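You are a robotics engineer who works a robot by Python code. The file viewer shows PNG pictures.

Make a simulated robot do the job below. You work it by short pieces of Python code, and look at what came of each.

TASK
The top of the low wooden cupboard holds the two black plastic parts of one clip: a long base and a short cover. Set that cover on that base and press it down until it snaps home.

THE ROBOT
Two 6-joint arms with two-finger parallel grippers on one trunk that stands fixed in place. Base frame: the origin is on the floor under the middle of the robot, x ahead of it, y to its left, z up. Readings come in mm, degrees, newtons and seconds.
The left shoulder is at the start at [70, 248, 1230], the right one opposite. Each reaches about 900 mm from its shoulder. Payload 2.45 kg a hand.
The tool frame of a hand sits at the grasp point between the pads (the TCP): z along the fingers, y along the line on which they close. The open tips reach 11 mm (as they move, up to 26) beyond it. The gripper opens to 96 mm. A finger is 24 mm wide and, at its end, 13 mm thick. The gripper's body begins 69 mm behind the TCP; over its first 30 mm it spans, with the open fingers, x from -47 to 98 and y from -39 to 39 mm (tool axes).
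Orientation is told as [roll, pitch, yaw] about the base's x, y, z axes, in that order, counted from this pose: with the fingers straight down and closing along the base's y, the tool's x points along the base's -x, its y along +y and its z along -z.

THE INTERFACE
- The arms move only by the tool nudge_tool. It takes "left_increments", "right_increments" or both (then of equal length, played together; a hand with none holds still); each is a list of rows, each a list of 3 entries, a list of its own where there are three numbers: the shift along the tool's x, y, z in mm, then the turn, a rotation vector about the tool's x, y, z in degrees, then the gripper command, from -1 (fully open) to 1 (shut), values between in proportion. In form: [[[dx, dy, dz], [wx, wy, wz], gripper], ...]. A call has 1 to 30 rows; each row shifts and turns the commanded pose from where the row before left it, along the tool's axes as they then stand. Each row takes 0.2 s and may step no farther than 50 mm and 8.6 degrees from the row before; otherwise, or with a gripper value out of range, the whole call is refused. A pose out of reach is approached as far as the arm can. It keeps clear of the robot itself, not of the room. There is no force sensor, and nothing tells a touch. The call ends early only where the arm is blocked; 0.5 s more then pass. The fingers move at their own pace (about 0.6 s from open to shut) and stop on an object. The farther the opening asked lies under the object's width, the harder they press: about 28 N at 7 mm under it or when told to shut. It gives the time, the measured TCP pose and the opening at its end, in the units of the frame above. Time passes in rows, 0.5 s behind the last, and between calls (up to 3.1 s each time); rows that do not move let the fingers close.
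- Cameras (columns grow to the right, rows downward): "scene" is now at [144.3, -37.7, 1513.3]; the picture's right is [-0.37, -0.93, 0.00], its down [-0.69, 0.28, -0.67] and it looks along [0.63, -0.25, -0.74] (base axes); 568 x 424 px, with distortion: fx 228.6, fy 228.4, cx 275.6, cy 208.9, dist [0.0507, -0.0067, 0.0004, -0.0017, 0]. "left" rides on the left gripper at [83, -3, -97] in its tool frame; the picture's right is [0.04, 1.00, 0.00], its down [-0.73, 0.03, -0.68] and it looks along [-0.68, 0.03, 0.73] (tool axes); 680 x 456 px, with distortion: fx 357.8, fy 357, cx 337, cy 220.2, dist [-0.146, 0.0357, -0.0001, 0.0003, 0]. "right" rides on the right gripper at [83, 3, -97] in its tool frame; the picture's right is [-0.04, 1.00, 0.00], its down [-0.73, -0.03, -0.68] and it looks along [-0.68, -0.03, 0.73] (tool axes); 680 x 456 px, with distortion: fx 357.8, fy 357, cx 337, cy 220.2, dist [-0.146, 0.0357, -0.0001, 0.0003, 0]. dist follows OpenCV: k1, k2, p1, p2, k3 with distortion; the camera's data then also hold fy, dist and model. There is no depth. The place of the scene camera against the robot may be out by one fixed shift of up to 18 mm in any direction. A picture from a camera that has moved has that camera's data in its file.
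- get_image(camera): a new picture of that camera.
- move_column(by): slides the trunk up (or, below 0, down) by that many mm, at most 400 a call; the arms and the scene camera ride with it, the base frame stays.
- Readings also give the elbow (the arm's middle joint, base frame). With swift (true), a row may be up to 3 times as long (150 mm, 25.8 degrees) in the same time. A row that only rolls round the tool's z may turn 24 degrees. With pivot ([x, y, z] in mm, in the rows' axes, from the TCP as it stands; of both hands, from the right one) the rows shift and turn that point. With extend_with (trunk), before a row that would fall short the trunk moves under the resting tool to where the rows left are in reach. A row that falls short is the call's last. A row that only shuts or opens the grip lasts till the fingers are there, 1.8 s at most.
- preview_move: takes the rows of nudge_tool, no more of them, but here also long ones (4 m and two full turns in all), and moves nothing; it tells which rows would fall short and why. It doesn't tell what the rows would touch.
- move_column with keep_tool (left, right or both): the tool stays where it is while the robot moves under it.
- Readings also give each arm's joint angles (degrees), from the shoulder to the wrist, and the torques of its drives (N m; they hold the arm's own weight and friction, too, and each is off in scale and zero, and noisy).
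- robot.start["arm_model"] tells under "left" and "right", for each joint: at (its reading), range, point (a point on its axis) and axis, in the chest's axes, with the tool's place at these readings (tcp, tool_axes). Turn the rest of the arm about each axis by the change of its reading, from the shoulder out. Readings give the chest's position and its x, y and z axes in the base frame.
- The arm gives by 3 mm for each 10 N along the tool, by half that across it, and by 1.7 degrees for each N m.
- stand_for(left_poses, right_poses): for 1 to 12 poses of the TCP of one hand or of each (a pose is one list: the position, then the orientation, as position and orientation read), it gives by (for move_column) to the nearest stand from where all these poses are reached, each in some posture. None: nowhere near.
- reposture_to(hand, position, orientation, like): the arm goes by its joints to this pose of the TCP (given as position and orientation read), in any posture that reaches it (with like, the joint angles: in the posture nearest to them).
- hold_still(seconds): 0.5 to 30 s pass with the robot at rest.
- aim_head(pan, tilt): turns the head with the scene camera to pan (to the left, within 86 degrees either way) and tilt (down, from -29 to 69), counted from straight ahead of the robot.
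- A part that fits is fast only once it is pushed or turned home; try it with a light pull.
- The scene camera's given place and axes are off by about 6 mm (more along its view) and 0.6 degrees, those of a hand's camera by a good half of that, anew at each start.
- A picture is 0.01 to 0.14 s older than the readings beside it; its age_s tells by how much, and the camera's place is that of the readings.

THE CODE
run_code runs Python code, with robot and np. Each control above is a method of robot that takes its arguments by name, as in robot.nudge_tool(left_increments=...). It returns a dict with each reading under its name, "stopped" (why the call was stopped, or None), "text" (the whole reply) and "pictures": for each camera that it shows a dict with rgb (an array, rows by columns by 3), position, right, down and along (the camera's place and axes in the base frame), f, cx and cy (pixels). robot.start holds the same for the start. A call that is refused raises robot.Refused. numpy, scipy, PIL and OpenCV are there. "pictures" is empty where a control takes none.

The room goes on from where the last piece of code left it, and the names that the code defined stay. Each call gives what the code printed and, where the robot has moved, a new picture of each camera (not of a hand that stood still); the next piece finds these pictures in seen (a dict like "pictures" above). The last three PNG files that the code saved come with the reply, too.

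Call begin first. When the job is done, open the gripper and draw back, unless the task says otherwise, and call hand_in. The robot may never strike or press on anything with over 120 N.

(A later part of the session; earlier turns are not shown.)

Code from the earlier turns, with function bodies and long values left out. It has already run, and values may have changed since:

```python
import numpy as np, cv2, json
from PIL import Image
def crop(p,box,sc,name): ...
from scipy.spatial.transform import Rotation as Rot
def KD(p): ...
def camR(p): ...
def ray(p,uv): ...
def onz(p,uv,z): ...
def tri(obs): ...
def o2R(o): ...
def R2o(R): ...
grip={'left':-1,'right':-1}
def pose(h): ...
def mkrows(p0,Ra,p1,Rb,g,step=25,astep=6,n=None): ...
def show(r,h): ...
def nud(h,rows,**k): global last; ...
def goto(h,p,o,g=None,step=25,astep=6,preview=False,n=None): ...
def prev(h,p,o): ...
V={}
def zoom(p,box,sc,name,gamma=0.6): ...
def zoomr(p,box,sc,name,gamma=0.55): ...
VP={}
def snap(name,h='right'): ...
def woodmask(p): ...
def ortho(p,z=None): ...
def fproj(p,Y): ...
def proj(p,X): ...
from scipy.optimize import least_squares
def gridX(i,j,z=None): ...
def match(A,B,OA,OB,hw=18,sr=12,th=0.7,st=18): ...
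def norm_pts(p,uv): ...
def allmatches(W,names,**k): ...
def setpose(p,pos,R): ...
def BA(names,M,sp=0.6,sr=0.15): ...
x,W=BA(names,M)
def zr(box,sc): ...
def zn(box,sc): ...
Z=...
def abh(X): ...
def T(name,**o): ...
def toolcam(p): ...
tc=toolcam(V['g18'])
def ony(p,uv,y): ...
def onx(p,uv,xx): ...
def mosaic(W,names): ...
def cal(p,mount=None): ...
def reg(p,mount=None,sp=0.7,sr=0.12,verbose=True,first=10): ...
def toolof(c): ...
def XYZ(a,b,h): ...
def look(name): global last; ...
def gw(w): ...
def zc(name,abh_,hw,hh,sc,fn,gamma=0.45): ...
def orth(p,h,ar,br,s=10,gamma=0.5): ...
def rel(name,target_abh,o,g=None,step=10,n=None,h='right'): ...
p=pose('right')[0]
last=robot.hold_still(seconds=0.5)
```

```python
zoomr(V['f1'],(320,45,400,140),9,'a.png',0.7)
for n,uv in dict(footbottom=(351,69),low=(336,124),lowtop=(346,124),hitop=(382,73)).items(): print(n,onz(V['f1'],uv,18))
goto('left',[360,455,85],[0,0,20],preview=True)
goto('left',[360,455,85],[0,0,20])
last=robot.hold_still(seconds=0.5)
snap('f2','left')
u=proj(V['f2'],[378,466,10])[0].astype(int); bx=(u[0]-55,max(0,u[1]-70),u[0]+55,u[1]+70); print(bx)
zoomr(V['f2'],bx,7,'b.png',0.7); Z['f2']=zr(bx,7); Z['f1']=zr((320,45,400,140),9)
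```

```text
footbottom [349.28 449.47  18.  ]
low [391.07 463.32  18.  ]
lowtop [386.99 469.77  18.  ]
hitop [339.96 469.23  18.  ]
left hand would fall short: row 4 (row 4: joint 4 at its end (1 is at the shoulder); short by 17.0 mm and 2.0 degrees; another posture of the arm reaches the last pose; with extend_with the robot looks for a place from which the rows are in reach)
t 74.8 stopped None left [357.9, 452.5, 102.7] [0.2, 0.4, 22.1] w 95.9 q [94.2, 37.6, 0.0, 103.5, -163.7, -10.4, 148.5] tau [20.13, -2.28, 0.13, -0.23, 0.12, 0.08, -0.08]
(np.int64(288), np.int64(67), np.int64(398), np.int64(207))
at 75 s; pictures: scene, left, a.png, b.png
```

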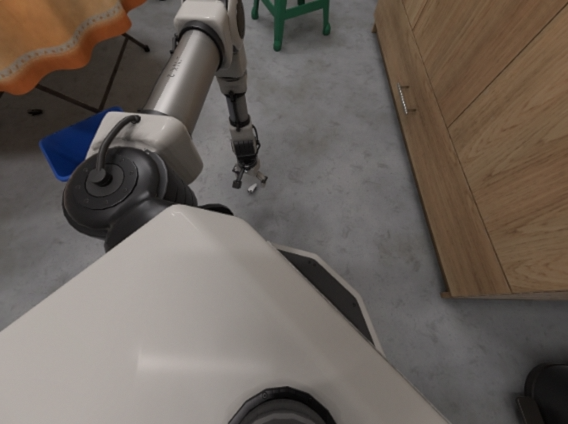

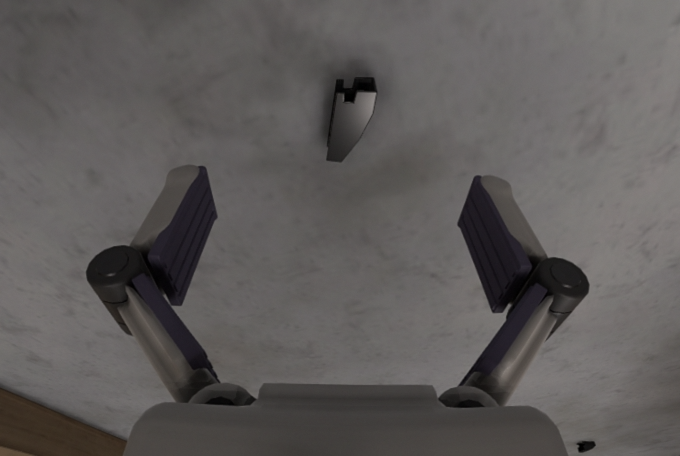

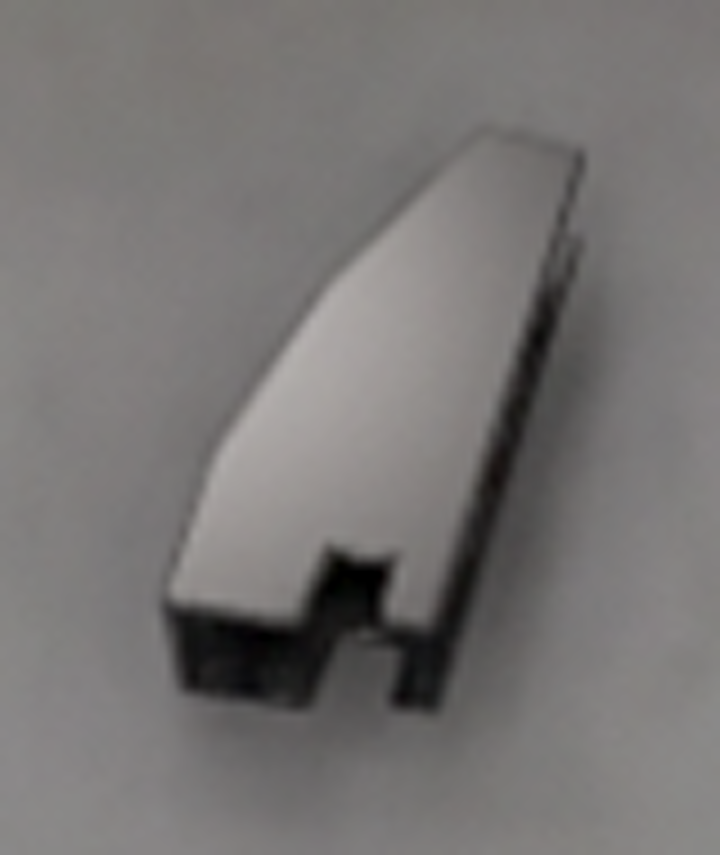

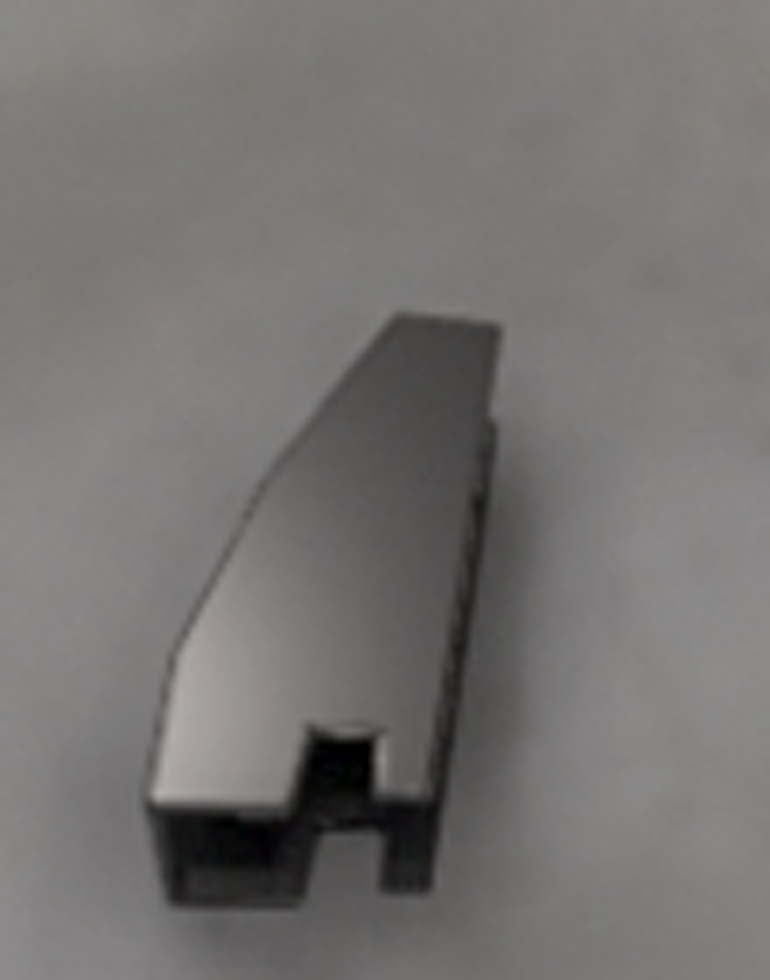

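```python
AM=robot.start['arm_model']
def fk(h,q,chest):
    m=AM[h]; R=np.eye(3); t=np.zeros(3); pts=[]
    for i in range(7):
        pts.append(R@np.array(m['point'][i])+t+chest)
        ax=np.array(m['axis'][i],float)
        if np.linalg.norm(ax)<0.5: continue
        Ri=Rot.from_rotvec(ax/np.linalg.norm(ax)*np.radians(q[i]-m['at'][i])).as_matrix(); pt=np.array(m['point'][i])
        t=t+R@(pt-Ri@pt); R=R@Ri
    return R@np.array(m['tcp'])+t+chest, R@np.array(m['tool_axes']).T, pts
p,R,pts=fk('left',last['left_joint angles'],np.array(last['chest position'])); print(p,R2o(R),last['left_position'],last['left_orientation'],pts[3])
def iks(h,p,o,cz,n=25):
    lo,hi=np.array(AM[h]['range']).T; idx=[0,1,3,4,5,6]; Rt=o2R(o); ch=np.array([3,0,cz]); out=[]; rng=np.random.default_rng(0)
    def f(x):
        q=np.zeros(7); q[idx]=x; pp,R,_=fk(h,q,ch); return np.r_[pp-p,Rot.from_matrix(Rt.T@R).as_rotvec()*200]
    for k in range(n):
        s=least_squares(f,rng.uniform(lo[idx],hi[idx]),bounds=(lo[idx],hi[idx]),max_nfev=60)
        if s.cost<0.5 and not any(np.abs(s.x-y).max()<3 for y in out): out.append(s.x)
    print(h,np.round(p),o,'cz',cz)
    for x_ in out:
        q=np.zeros(7); q[idx]=x_; print('   ',np.round(q),'elbow',np.round(fk(h,q,ch)[2][3]))
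for cz in (630,540):
    iks('left',np.array([365,470,28]),[0,-35,-72],cz,12)
    iks('left',np.array([365,470,28]),[0,55,108],cz,12)
for cz in (1100,1000):
    iks('left',XYZ(35,65,28),[0,55,140],cz,12)
    iks('left',XYZ(20,65,28),[0,-40,-44],cz,12)
```

```text
[354.77 452.12 104.47] [ 0.1   0.02 22.16] [357.8, 452.4, 102.9] [0.4, 0.4, 22.2] [364.5  478.61 622.55]
left [365 470  28] [0, -35, -72] cz 630
    [  68.   40.    0.   68. -110.   49.    0.] elbow [326. 491. 496.]
left [365 470  28] [0, 55, 108] cz 630
    [  51.   38.    0.   43. -104.   80. -171.] elbow [279. 479. 418.]
    [ 51.  38.   0.  43.  76. -80.   9.] elbow [279. 479. 418.]
left [365 470  28] [0, -35, -72] cz 540
    [  89.   52.    0.   87. -127.   37.    4.] elbow [301. 545. 506.]
left [365 470  28] [0, 55, 108] cz 540
    [ 169.  132.    0.   70.  111.   75. -109.] elbow [ 53. 529. 288.]
    [ 74.  48.   0.  70.  60. -70.   3.] elbow [301. 530. 442.]
left [ 716. -275.  847.] [0, 55, 140] cz 1100
left [ 706. -264.  847.] [0, -40, -44] cz 1100
left [ 716. -275.  847.] [0, 55, 140] cz 1000
left [ 706. -264.  847.] [0, -40, -44] cz 1000
at 75 s; pictures: none, as the robot has not moved
```

```python
for cz in (600,540):
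    iks('left',np.array([460,-90,28]),[0,55,50],cz,12)
    iks('right',np.array([455,-95,32]),[0,0,140],cz,12)
def four(p,pts,fn,hw=16,sc=12):
    ims=[]
    for u,v in pts:
        a=(p['rgb'][v-hw:v+hw,u-hw:u+hw]/255.)**0.6*255
        ims.append(cv2.resize(a.astype(np.uint8),None,fx=sc,fy=sc,interpolation=cv2.INTER_CUBIC))
    Image.fromarray(np.vstack([np.hstack(ims[:3]),np.hstack(ims[3:])])).save(fn)
LP=[(205,167),(217,215),(181,303),(476,177),(458,224),(495,312)]
RP=[(203,170),(217,216),(183,302),(468,162),(456,210),(492,297)]
four(V['f2'],LP,'a.png'); four(V['v9'],RP,'b.png')
```

```text
left [460 -90  28] [0, 55, 50] cz 600
right [455 -95  32] [0, 0, 140] cz 600
    [ 86. -20.   0.  85. -30.  -2. -90.] elbow [ 418. -115.  549.]
    [ 86. -20.   0.  85. 150.   2.  91.] elbow [ 418. -115.  549.]
left [460 -90  28] [0, 55, 50] cz 540
    [ 70. -19.   0.  38.  48. -68.  36.] elbow [391. 127. 389.]
    [  70.  -19.    0.   38. -132.   68. -144.] elbow [391. 127. 388.]
right [455 -95  32] [0, 0, 140] cz 540
at 75 s; pictures: a.png, b.png
```

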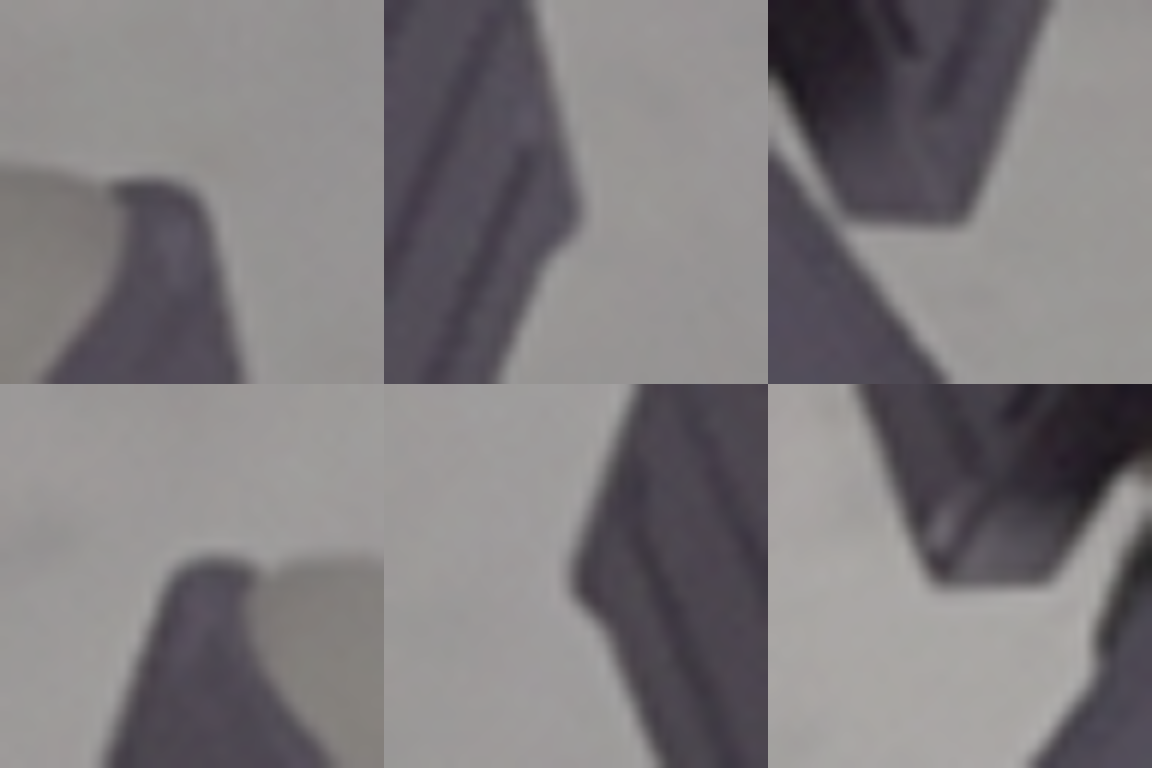

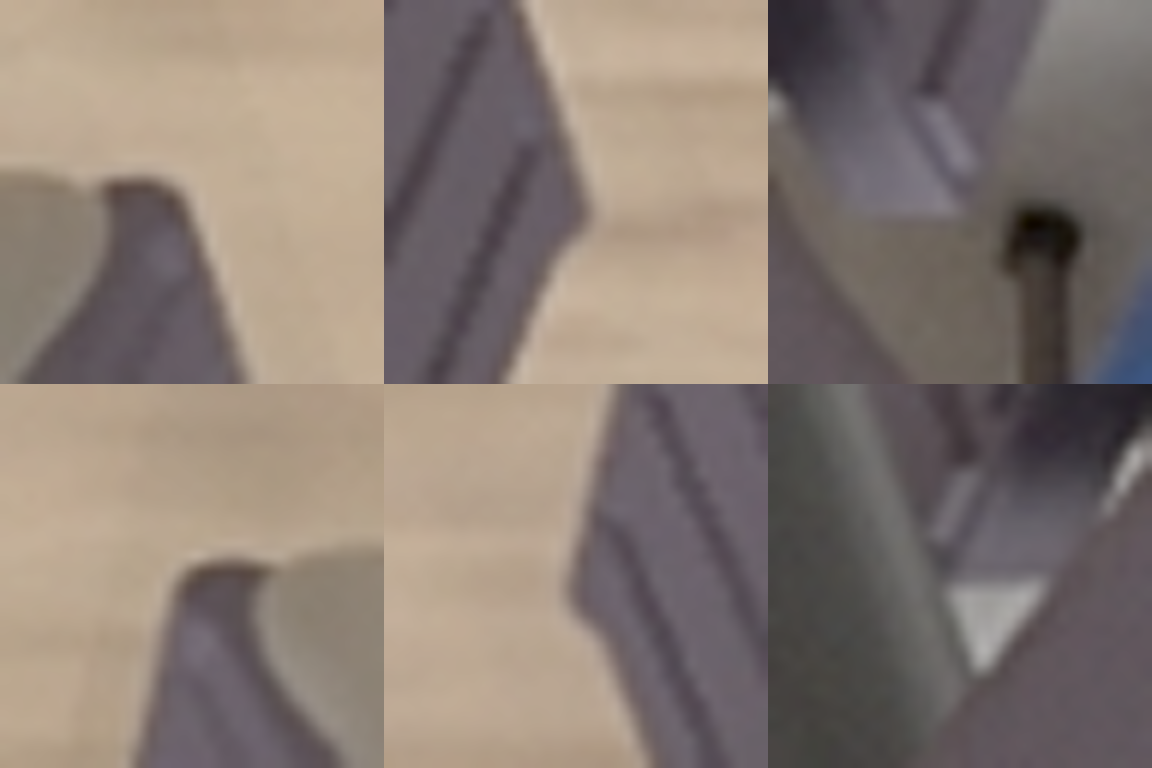

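```python
def sub(pts,xy): return np.array([[u-16+((x_%384)+.5)/12-.5,v-16+((y_%384)+.5)/12-.5] for (u,v),(x_,y_) in zip(pts,xy)])
Luv=sub(LP,[(200,188),(583,215),(965,226),(175,565),(570,585),(932,588)])
Ruv=sub(RP,[(182,187),(590,215),(965,217),(180,572),(567,597),(942,584)])
PADS=np.array([ony(tc,uv,y) for uv,y in zip(Ruv,[-48.3]*3+[47.7]*3)]); print(PADS)
relL=[(VP[k][1].T@(V[k]['position']-VP[k][0]),Rot.from_matrix(VP[k][1].T@camR(V[k])).as_rotvec()) for k in ['f1','f2']]; print(relL)
RnL=Rot.from_rotvec(np.mean([r[1] for r in relL],0)).as_matrix(); tnL=np.array([83.2,-3.0,-96.7])
PS=PADS.copy(); PS[:,1]=np.sign(PS[:,1])*48
def f(m):
    c=setpose(V['f2'],tnL+RnL@m[:3],RnL@Rot.from_rotvec(np.radians(m[3:])).as_matrix())
    return np.r_[(proj(c,PS)-Luv).ravel()/0.7,m[:3]/2.5,m[3:]/0.3]
s=least_squares(f,np.zeros(6)); MOUNTL=s.x; print(MOUNTL,s.fun[:12]*0.7)
TCL=tnL+RnL@MOUNTL[:3]; RCL=RnL@Rot.from_rotvec(np.radians(MOUNTL[3:])).as_matrix(); print(TCL)
W['f1']=cal(V['f1'],MOUNTL); W['f2']=cal(V['f2'],MOUNTL)
for nme,a,b in [('hi top',(168,603),(148,803)),('lo top',(487,127),(398,313)),('lo bot',(584,152),(503,324)),('foot',(440,630),(430,798)),('foot floor',(440,713),(432,892)),('hi floor',(182,695),(168,907))]:
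    print(nme,tri([(W['f1'],Z['f1'](*a)),(W['f2'],Z['f2'](*b))]))
for (x_,y_) in [(500,-90),(520,-110),(540,-90),(560,-60)]:
    for yl in (60,85):
        iks('left',np.array([x_,y_,28]),[0,55,yl],530,6)
    iks('right',np.array([x_,y_,32]),[0,0,-30],560,6)
```

```text
[[ 11.75 -48.3   12.19]
 [-11.92 -48.3   11.84]
 [ -8.93 -48.3  -32.15]
 [ 11.95  47.7   11.72]
 [-11.88  47.7   11.63]
 [ -8.45  47.7  -32.43]]
[(array([ 84.09,  -2.2 , -97.28]), array([-0.59, -0.57,  1.45])), (array([ 83.46,  -3.67, -97.15]), array([-0.59, -0.57,  1.45]))]
[-0.84 -3.46  3.46  0.14 -0.09 -0.01] [ 0.12  0.   -0.1  -0.14  0.13 -0.05 -0.31  0.09 -0.17 -0.29  0.22  0.23]
[ 83.35  -3.86 -91.81]
hi top (array([335.52, 461.51,  31.96]), [array([0.2, 0.2]), array([-0.3, -0.2])])
lo top (array([383.97, 465.55,  22.58]), [array([-0., -0.]), array([0., 0.])])
lo bot (array([385.31, 456.97,  24.65]), [array([-0.2, -0.1]), array([0.2, 0.2])])
foot (array([346.55, 445.62,  24.43]), [array([0.1, 0.2]), array([-0.2, -0.3])])
foot floor (array([344.86, 444.8 ,  11.01]), [array([0.1, 0.1]), array([-0.1, -0.2])])
hi floor (array([334.15, 460.86,  16.24]), [array([0.1, 0.1]), array([-0.2, -0.2])])
left [500 -90  28] [0, 55, 60] cz 530
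    [ 71. -17.   0.  37.  54. -65.  39.] elbow [397. 137. 383.]
    [  71.  -17.    0.   37. -126.   65. -141.] elbow [397. 137. 383.]
left [500 -90  28] [0, 55, 85] cz 530
    [ 80. -19.   0.  65.  91. -50.  19.] elbow [414. 130. 438.]
    [  80.  -19.    0.   65.  -89.   50. -161.] elbow [414. 130. 438.]
right [500 -90  32] [0, 0, -30] cz 560
    [ 92. -20.   0.  82.   4. -10.  46.] elbow [ 421. -116.  540.]
left [ 520 -110   28] [0, 55, 60] cz 530
left [ 520 -110   28] [0, 55, 85] cz 530
    [ 78. -20.   0.  57.  87. -49.  26.] elbow [408. 124. 425.]
    [  78.  -20.    0.   57.  -93.   49. -154.] elbow [408. 124. 425.]
right [ 520 -110   32] [0, 0, -30] cz 560
    [ 91. -17.   0.  79.   2. -12.  45.] elbow [ 428. -136.  536.]
left [540 -90  28] [0, 55, 60] cz 530
left [540 -90  28] [0, 55, 85] cz 530
    [ 76. -17.   0.  53.  82. -50.  30.] elbow [411. 141. 417.]
    [  76.  -17.    0.   53.  -98.   50. -150.] elbow [411. 140. 417.]
right [540 -90  32] [0, 0, -30] cz 560
    [ 89. -18.   0.  72.  -0. -17.  49.] elbow [ 425. -128.  527.]
left [560 -60  28] [0, 55, 60] cz 530
left [560 -60  28] [0, 55, 85] cz 530
    [ 75. -14.   0.  49.  77. -53.  33.] elbow [415. 162. 410.]
    [  75.  -14.    0.   49. -103.   53. -147.] elbow [415. 162. 410.]
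right [560 -60  32] [0, 0, -30] cz 560
    [ 87. -20.   0.  64.  -2. -23.  52.] elbow [ 419. -117.  512.]
at 75 s; pictures: none, as the robot has not moved
```

```python
for k,pts in [('f1',[(168,603),(487,127),(584,152),(440,630),(440,713),(182,695)]),('f2',[(148,803),(398,313),(503,324),(430,798),(432,892),(168,907)])]:
    X=[onz(W[k],Z[k](*q),z_) for q,z_ in zip(pts,[19,17,17,18.5,0.5,0])]; print(k,np.array(X)[:,:2].ravel(),np.linalg.norm(X[0]-X[1]),np.linalg.norm(X[2]-X[3]),np.degrees(np.arctan2(*(X[2]-X[3])[[1,0]])))
goto('left',[360,450,170],[0,0,25])
last=robot.move_column(by=-60,keep_tool='left')
last=robot.reposture_to(hand='left',position=[360,490,150],orientation=[0,-35,-72],like=[95,50,0,90,-115,45,0]); print(last['text'])
```

```text
f1 [338.64 465.02 386.41 467.19 388.77 459.11 348.14 446.7  347.53 446.76
 337.71 465.04] 47.86224945988143 42.50848380833831 16.980246497013987
f2 [339.72 465.29 387.23 467.14 389.84 458.63 348.84 446.81 348.45 446.53
 338.82 465.03] 47.58667218326712 42.70403530807425 16.087966602610695
t 76.5 stopped None left [359.6, 450.0, 170.8] [0.1, -0.1, 25.1] w 95.9 q [107.9, 45.7, 0.0, 113.2, -130.2, -16.5, 112.1] tau [19.58, -4.57, -0.04, -0.52, 0.03, 0.26, -0.06]
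time_s: 82.3
left_position: [359.8, 489.3, 150.3]
left_orientation: [0.3, -34.9, -72.0]
left_grip_width: 95.9
left_joint angles: [149.2, 103.6, 0.0, 97.9, -67.1, -51.4, -86.6]
left_joint torques: [6.61, -17.13, -0.08, 2.22, 0.55, 0.29, -0.03]
left_elbow: [49.6, 616.0, 478.5]
right_position: [410.0, -490.5, 391.0]
right_orientation: [-0.1, 0.2, 0.1]
right_grip_width: 13.3
right_joint angles: [166.5, 66.2, 0.0, 116.4, -74.4, -67.7, 26.0]
right_joint torques: [14.17, -12.1, 1.07, -1.8, -0.09, 0.02, -0.07]
right_elbow: [138.9, -591.7, 707.3]
trunk travel left (down, up): [-54.0, 786.0]
chest position: [1.6, 0.1, 568.5]
chest axes: [[1.0, 0.0, -0.0019], [0.0, 1.0, -0.0001], [0.0019, 0.0001, 1.0]]
head pan, tilt: [45.0, 65.9]
at 82 s; pictures: scene, right, left
```

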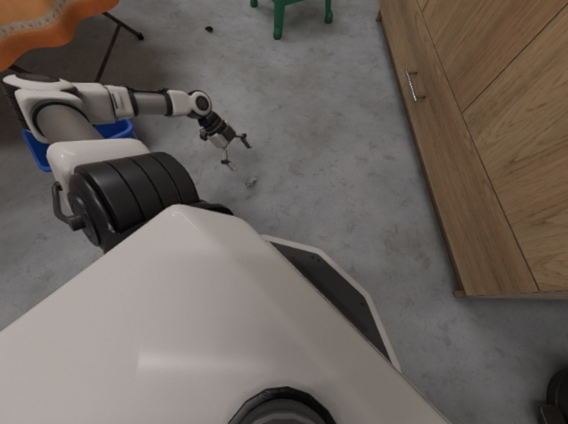

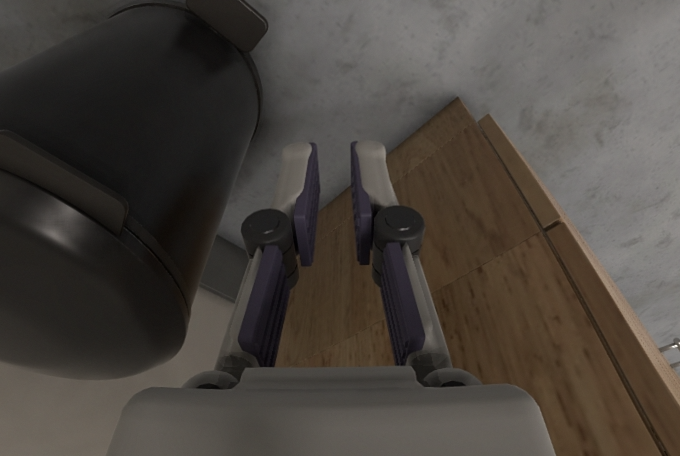

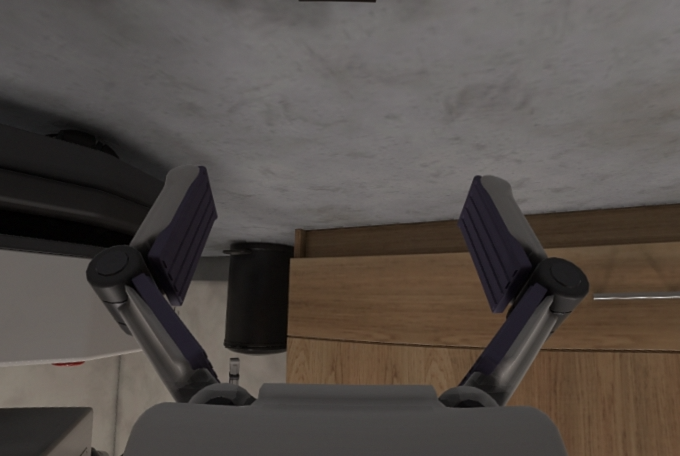

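```python
prev('left',[360.7,473.9,28.5],[0,-35,-73.5])
iks('left',np.array([360,489,150]),[0,-35,-72],568,10)
iks('left',np.array([360.7,474,28.5]),[0,-35,-73.5],568,10)
iks('left',np.array([355,495,70]),[0,-35,-73.5],568,10)
iks('left',np.array([355,495,70]),[0,-35,-73.5],640,10)
nud('left',[[[0,0,0],[0,0,0],gw(47)]]); grip['left']=gw(47)
snap('l47','left')
zoom(V['l47'],(200,120,480,320),4,'a.png',0.6)
```

```text
[360.7, 473.9, 28.5] [0, -35, -73.5] every row is in reach
left [360 489 150] [0, -35, -72] cz 568
    [ 120.   75.    0.   98.  -14.  -30. -124.] elbow [167. 613. 590.]
    [151. 105.   0.  98. 111.  53.  95.] elbow [ 49. 613. 468.]
left [361. 474.  28.] [0, -35, -73.5] cz 568
    [  82.   48.    0.   81. -122.   42.    1.] elbow [314. 529. 505.]
left [355 495  70] [0, -35, -73.5] cz 568
    [  92.   56.    0.   85. -138.   38.   10.] elbow [278. 563. 546.]
    [  92.   56.    0.   85.   42.  -38. -170.] elbow [278. 563. 546.]
left [355 495  70] [0, -35, -73.5] cz 640
    [  74.   46.    0.   72. -118.   48.    2.] elbow [313. 518. 538.]
t 83.0 stopped None left [359.2, 489.8, 150.5] [0.0, -35.0, -72.0] w 47.1 q [149.5, 103.8, 0.0, 97.6, -67.2, -51.8, -86.6] tau [6.84, -17.63, -0.22, 1.08, 0.57, 0.15, -0.06]
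at 83 s; pictures: scene, left, a.png
```

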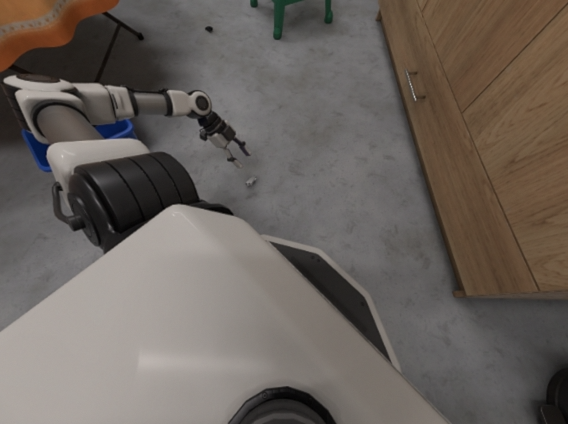

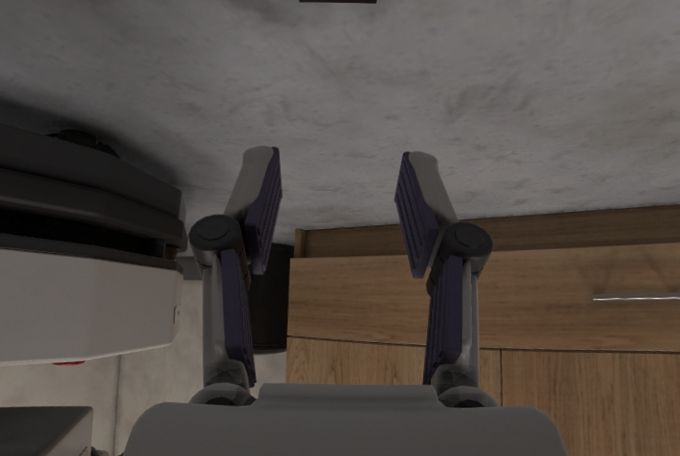

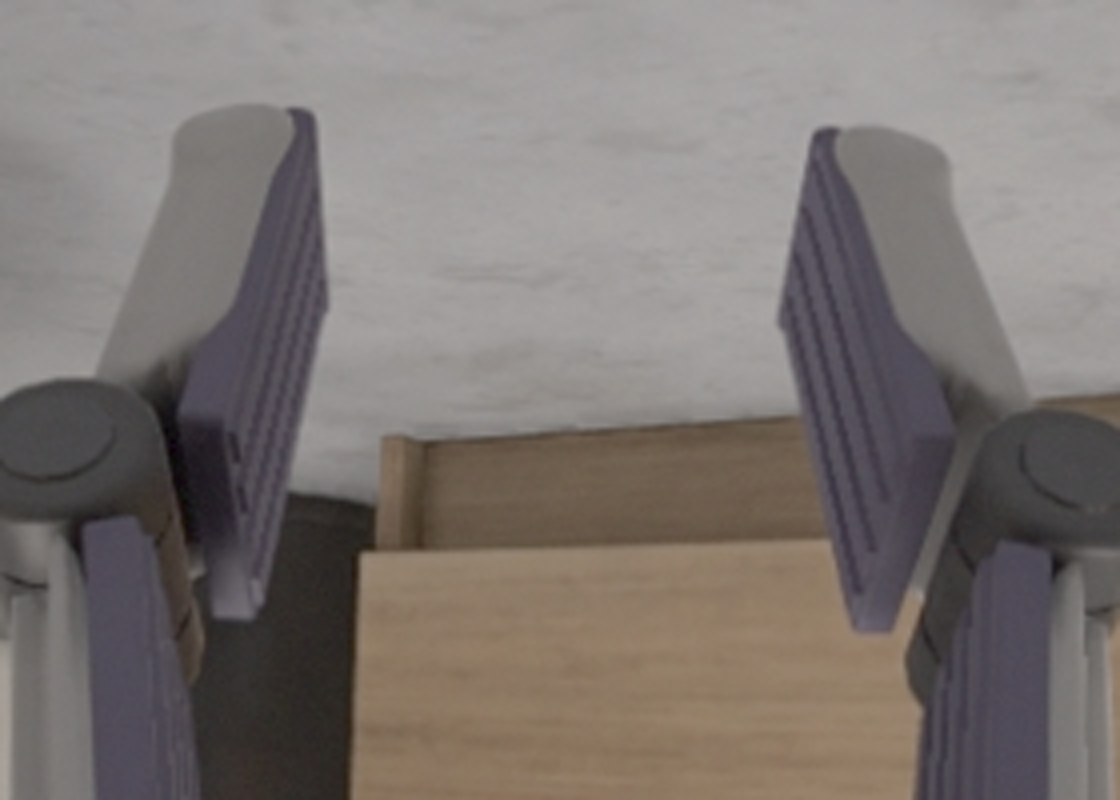

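```python
tcl=setpose(V['l47'],TCL,RCL); z=zn((200,120,480,320),4)
for q,y in [((314,112),-23.5),((329,305),-23.5),((813,131),23.5),((778,320),23.5)]: print(ony(tcl,z(*q),y),onx(tcl,z(*q),12 if q[1]<200 else -12))
iks('left',np.array([360,480,130]),[0,-35,-73.5],670,10)
last=robot.move_column(by=100)
print(last['left_position'])
last=robot.reposture_to(hand='left',position=[360,480,135],orientation=[0,-35,-73.5],like=[85,48,0,85,-124,42,2]); show(last,'left'); print(last['left_elbow'],last['chest position'])
```

```text
[ 12.42 -23.5   24.65] [ 12.   -23.62  25.34]
[-10.99 -23.5   24.73] [-12.   -23.71  25.98]
[12.79 23.5  23.84] [12.   23.8  25.13]
[-10.34  23.5   23.85] [-12.    23.98  25.9 ]
left [360 480 130] [0, -35, -73.5] cz 670
    [  82.   48.    0.   80. -123.   42.    2.] elbow [311. 531. 605.]
[360.8, 490.5, 249.0]
t 87.5 stopped None left [359.0, 480.6, 134.6] [-0.3, -35.3, -73.5] w 47.1 q [83.5, 49.5, 0.0, 81.1, -124.4, 42.0, 2.0] tau [17.15, 1.16, -0.87, -2.82, 0.17, 1.01, -0.02]
[309.1, 534.7, 611.7] [2.1, -0.4, 670.4]
at 87 s; pictures: scene, right, left
```

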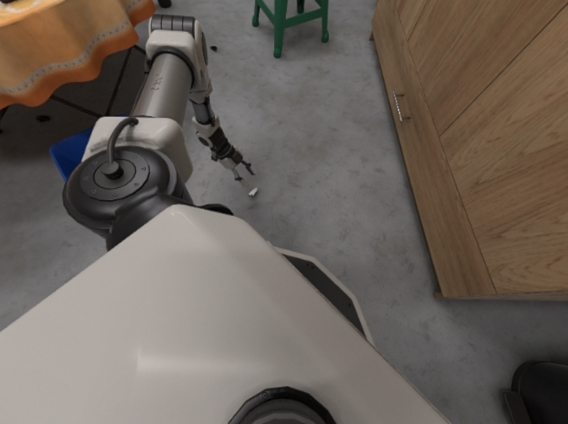

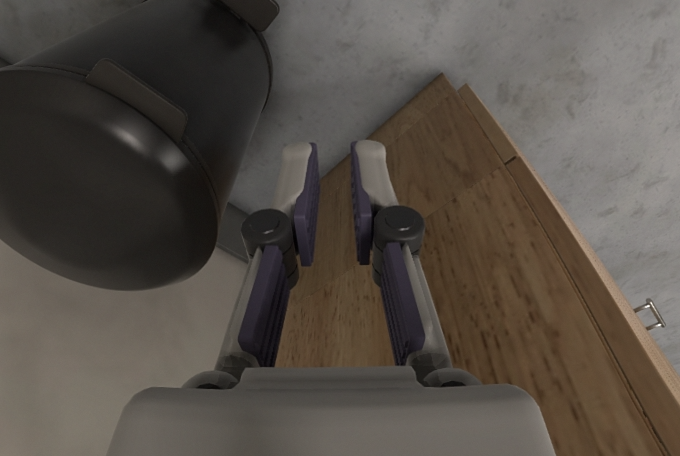

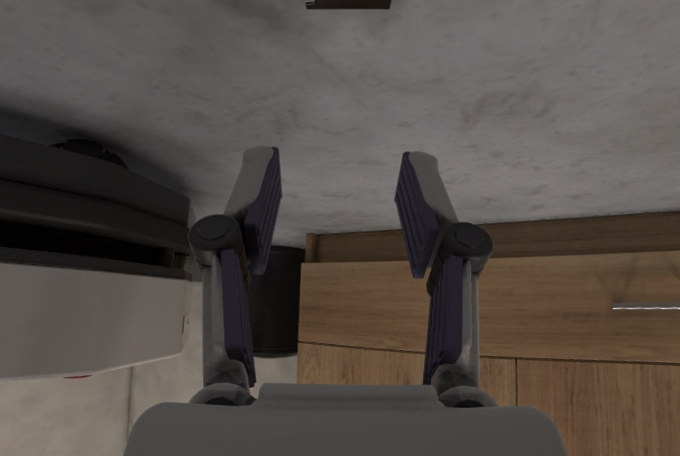

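```python
last=robot.move_column(by=-50,keep_tool='left')
prev('left',[360.7,474.4,29.5],[0,-35,-73.5])
goto('left',[360.7,474.4,58],[0,-35,-73.5],g=gw(64),step=15)
def lookL(name):
    global last
    last=robot.hold_still(seconds=0.5); snap(name,'left'); W[name]=cal(V[name],MOUNTL); show(last,'left')
lookL('f3')
u=proj(W['f3'],[364,460,10])[0].astype(int); bx=(u[0]-100,max(0,u[1]-60),u[0]+100,u[1]+60); print(bx)
zoomr(V['f3'],bx,6,'a.png',0.6); Z['f3']=zr(bx,6)
```

```text
[360.7, 474.4, 29.5] [0, -35, -73.5] every row is in reach
t 90.6 stopped None left [361.1, 472.7, 58.4] [-0.4, -35.1, -73.5] w 64.1 q [76.9, 44.9, 0.0, 76.3, -117.1, 45.3, -0.5] tau [18.91, 1.87, -0.05, -1.6, 0.16, 0.94, -0.16]
t 91.1 stopped None left [361.2, 472.6, 58.7] [-0.1, -35.0, -73.5] w 64.1 q [77.0, 44.9, 0.0, 76.5, -117.0, 45.1, -0.6] tau [19.02, 1.86, -0.65, -2.48, 0.12, 0.93, -0.09]
(np.int64(238), np.int64(50), np.int64(438), np.int64(170))
at 91 s; pictures: scene, right, left, a.png
```

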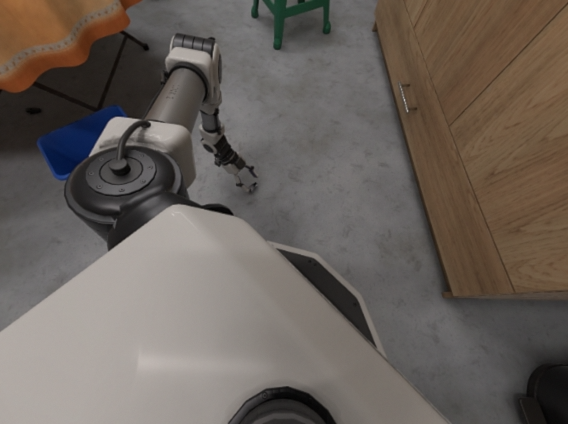

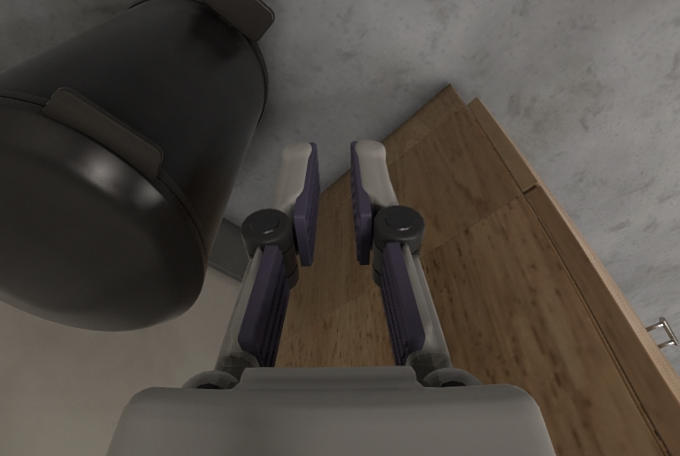

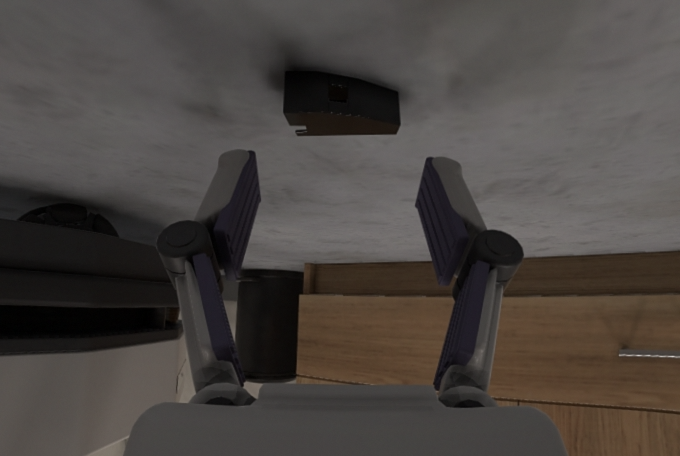

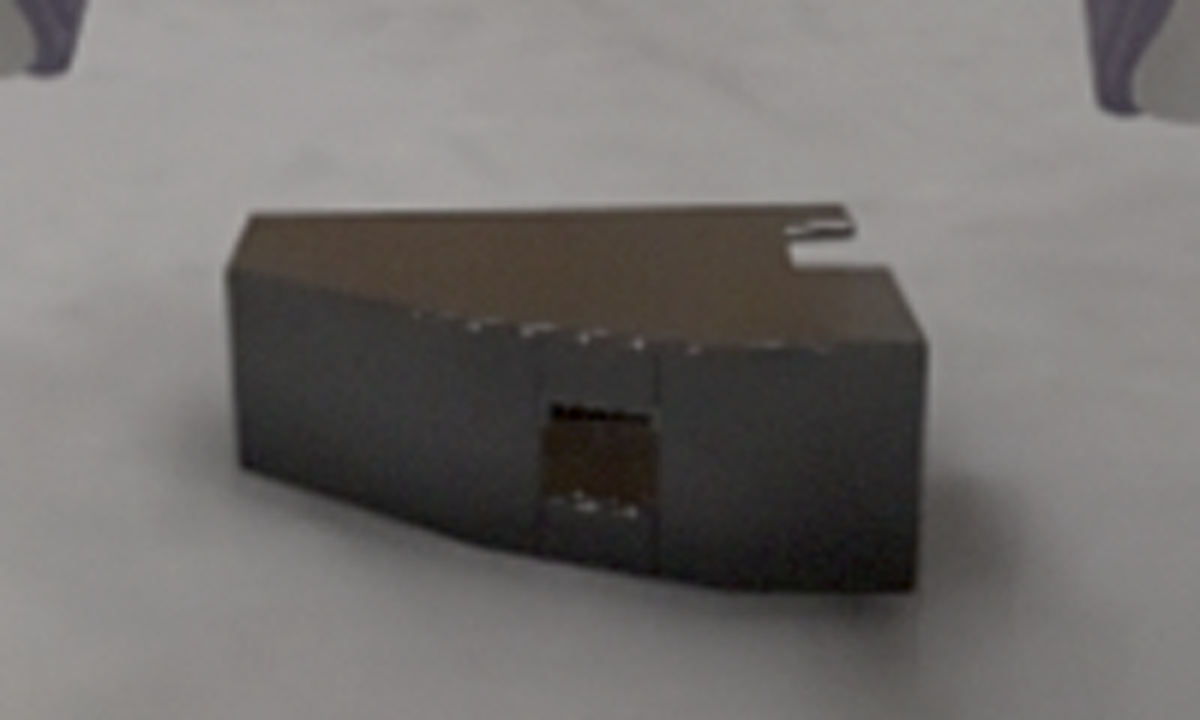

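```python
CM={'hi+':(-20.5,9.5,20.35),'hi-':(-20.5,-9.5,20.35),'lo+':(26.1,8.1,8.95),'lo-':(26.1,-8.1,8.95),'lb+':(25.9,8.1,0),'lb-':(25.9,-8.1,0),
 'f+':(-16.75,8.85,0.4),'f-':(-16.75,-8.85,0.4),'fo+':(-16.8,9.35,0),'fo-':(-16.8,-9.35,0),'h1+':(-3.3,3.65,19.9),'h1-':(-3.3,-3.65,19.9),'h2+':(3.3,3.65,18.85),'h2-':(3.3,-3.65,18.85)}
def fitcov(obs,t0,Rr0,prior=None):
    def f(x):
        R=Rot.from_rotvec(x[3:]).as_matrix()@Rr0; r=[]
        for cam,d in obs:
            X=np.array([CM[k] for k in d])@R.T+t0+x[:3]
            r.append((proj(cam,X)-np.array(list(d.values()))).ravel()/0.3)
        if prior is not None: r.append(np.r_[x[:3],np.degrees(x[3:])]/prior)
        return np.concatenate(r)
    s=least_squares(f,np.zeros(6),x_scale=[1,1,1,.02,.02,.02]); x=s.x
    sd=np.sqrt(np.diag(np.linalg.inv(s.jac.T@s.jac))); sd[3:]=np.degrees(sd[3:])
    print('rms px',round(np.sqrt(np.mean(s.fun**2))*0.3,2),'sd',sd)
    return t0+x[:3],Rot.from_rotvec(x[3:]).as_matrix()@Rr0
def px(name,d): return {k:Z[name](*v) for k,v in d.items()}
o3=px('f3',{'hi-':(928,345),'hi+':(917,592),'lo-':(226,271),'lo+':(240,468),'lb-':(251,215),'fo-':(843,204),'h1-':(657,410),'h2-':(545,402),'h1+':(657,513),'h2+':(545,500)})
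Rf=np.array([[.959,.284,0],[0,0,-1],[-.284,.959,0]]).T
t,R=fitcov([(W['f3'],o3)],np.array([364,451,9.]),Rf); print(t,'\n',R)
o2=px('f2',{'hi-':(148,803),'lo-':(398,313),'lb-':(503,324),'fo-':(430,798),'fo+':(432,892),'hi+':(168,907)})
t2,R2=fitcov([(W['f2'],o2)],np.array([364,451,9.]),Rf); print(t2,'\n',R2)
```

```text
rms px 0.64 sd [0.14 0.28 0.19 0.37 0.21 0.29]
[365.44 452.14   8.4 ] 
 [[ 0.96 -0.03 -0.29]
 [ 0.29  0.    0.96]
 [-0.03 -1.    0.01]]
rms px 0.23 sd [0.27 0.16 0.63 0.48 0.41 0.21]
[364.42 451.16   9.93] 
 [[ 0.96 -0.02 -0.28]
 [ 0.28 -0.01  0.96]
 [-0.03 -1.   -0.  ]]
at 91 s; pictures: none, as the robot has not moved
```

```python
goto('left',[361.1,474.5,30],[0,-35,-73.3],step=6)
lookL('f4')
zoomr(V['f4'],(220,100,460,230),5,'a.png',0.6); Z['f4']=zr((220,100,460,230),5)
```

```text
t 92.6 stopped None left [361.4, 474.5, 29.9] [-0.1, -35.0, -73.4] w 64.1 q [70.3, 41.5, 0.0, 69.4, -112.9, 49.1, 0.2] tau [17.97, 4.06, -0.52, -2.14, 0.24, 0.8, -0.09]
t 93.1 stopped None left [361.4, 474.5, 30.0] [-0.1, -35.0, -73.4] w 64.1 q [70.4, 41.5, 0.0, 69.5, -112.8, 49.0, 0.1] tau [18.55, 4.07, 0.36, -3.73, 0.18, 0.96, -0.14]
at 93 s; pictures: scene, left, a.png
```

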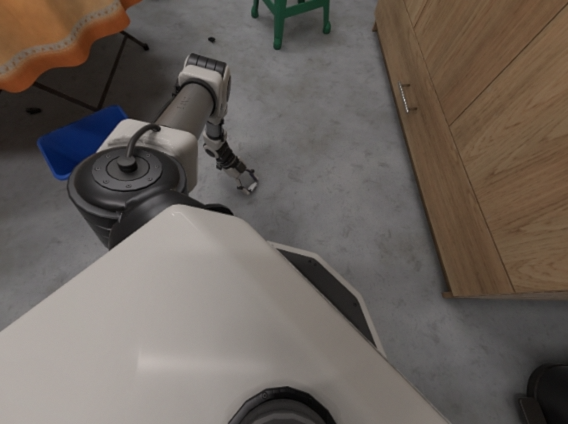

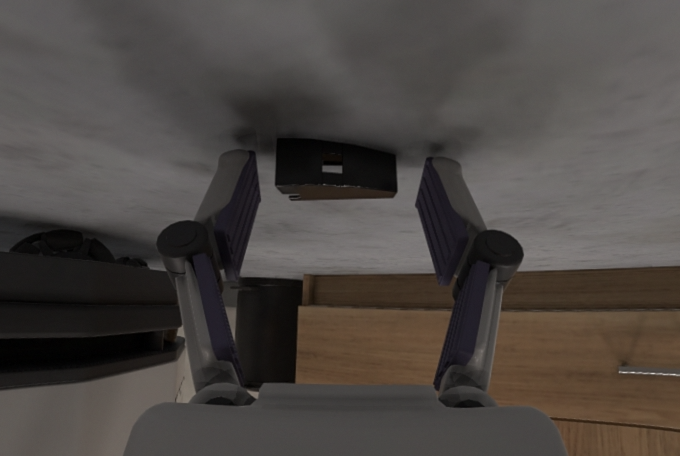

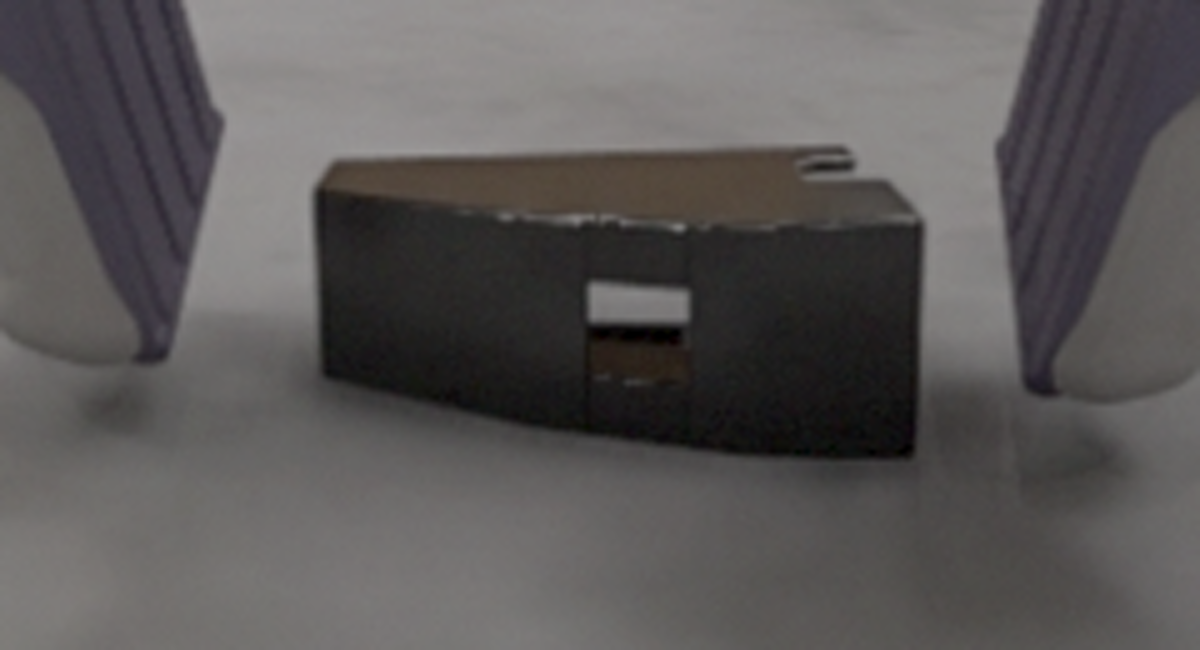

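```python
nud('left',[[[0,0,0],[0,0,0],gw(50)]])
lookL('f5')
nud('left',[[[0,0,0],[0,0,0],gw(44.7)]]); grip['left']=gw(44.7)
lookL('f6')
zoomr(V['f5'],(220,100,460,230),5,'a.png',0.6)
zoomr(V['f6'],(220,100,460,230),5,'b.png',0.6)
```

```text
t 94.0 stopped None left [361.9, 474.5, 30.3] [-0.2, -35.0, -73.0] w 50.1 q [70.5, 41.6, 0.0, 69.8, -112.5, 48.9, 0.1] tau [18.34, 4.12, -0.26, -3.11, 0.2, 0.97, -0.19]
t 94.5 stopped None left [361.8, 474.5, 30.2] [-0.3, -35.0, -73.0] w 50.1 q [70.5, 41.6, 0.0, 69.8, -112.5, 48.9, 0.1] tau [17.61, 3.85, 0.03, -3.33, -0.01, 0.89, -0.07]
t 95.4 stopped None left [362.0, 474.6, 30.3] [0.1, -34.7, -73.2] w 47.6 q [70.7, 41.7, 0.0, 70.2, -112.0, 48.4, -0.6] tau [18.49, 4.56, -0.29, -2.32, 0.18, 0.87, -0.19]
t 95.9 stopped None left [362.0, 474.6, 30.3] [0.1, -34.7, -73.2] w 47.6 q [70.7, 41.7, 0.0, 70.2, -112.1, 48.4, -0.5] tau [17.62, 3.94, 0.6, -1.88, 0.08, 1.01, -0.04]
at 96 s; pictures: scene, left, a.png, b.png
```

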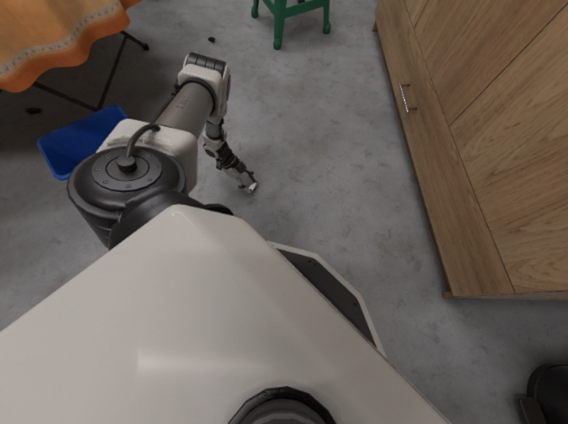

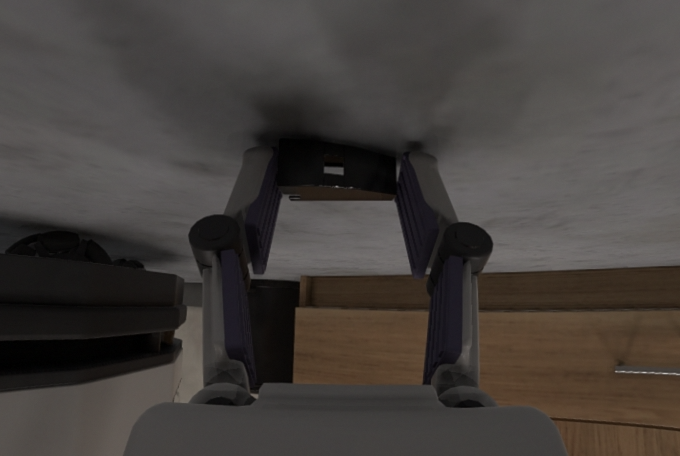

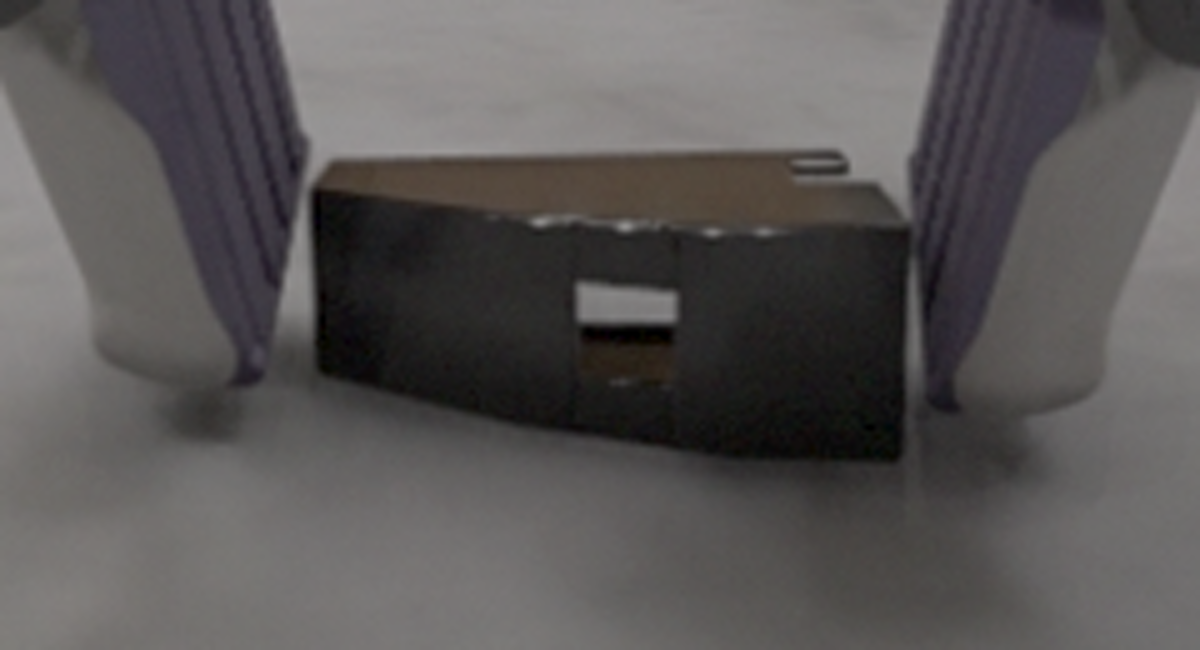

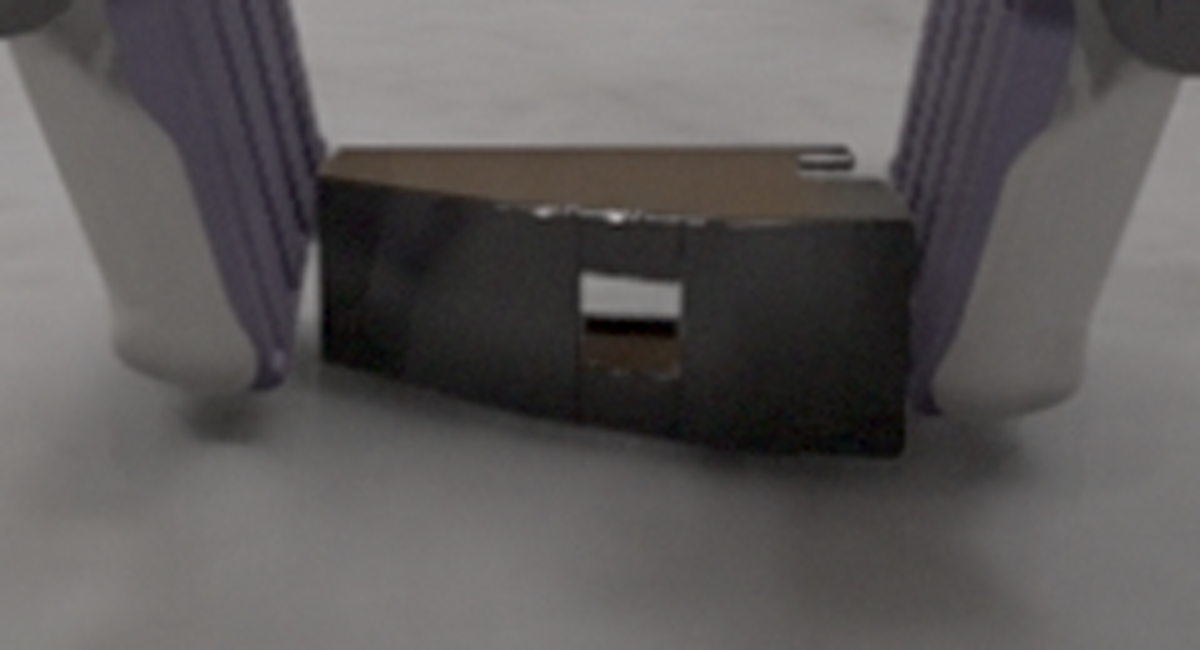

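```python
p,R=pose('left')
goto('left',p+[0,0,10],R,step=3)
lookL('f7')
last=robot.hold_still(seconds=3)
lookL('f8')
zoomr(V['f7'],(220,100,460,230),5,'a.png',0.6)
zoomr(V['f8'],(220,100,460,230),5,'b.png',0.6)
```

```text
t 97.1 stopped None left [359.8, 475.4, 41.1] [0.1, -34.7, -73.2] w 47.6 q [73.0, 43.0, 0.0, 72.5, -113.5, 47.2, -0.9] tau [17.57, 3.52, -0.15, -2.98, 0.03, 1.15, -0.04]
t 97.6 stopped None left [359.9, 475.2, 41.0] [0.1, -34.7, -73.2] w 47.6 q [72.9, 42.9, 0.0, 72.5, -113.5, 47.2, -0.8] tau [17.12, 2.8, 0.21, -2.76, 0.19, 1.01, -0.12]
t 101.1 stopped None left [359.9, 475.2, 41.0] [0.1, -34.7, -73.2] w 47.6 q [72.9, 42.9, 0.0, 72.5, -113.5, 47.2, -0.8] tau [17.33, 3.06, -0.5, -2.33, 0.16, 0.99, -0.13]
at 101 s; pictures: scene, left, a.png, b.png
```

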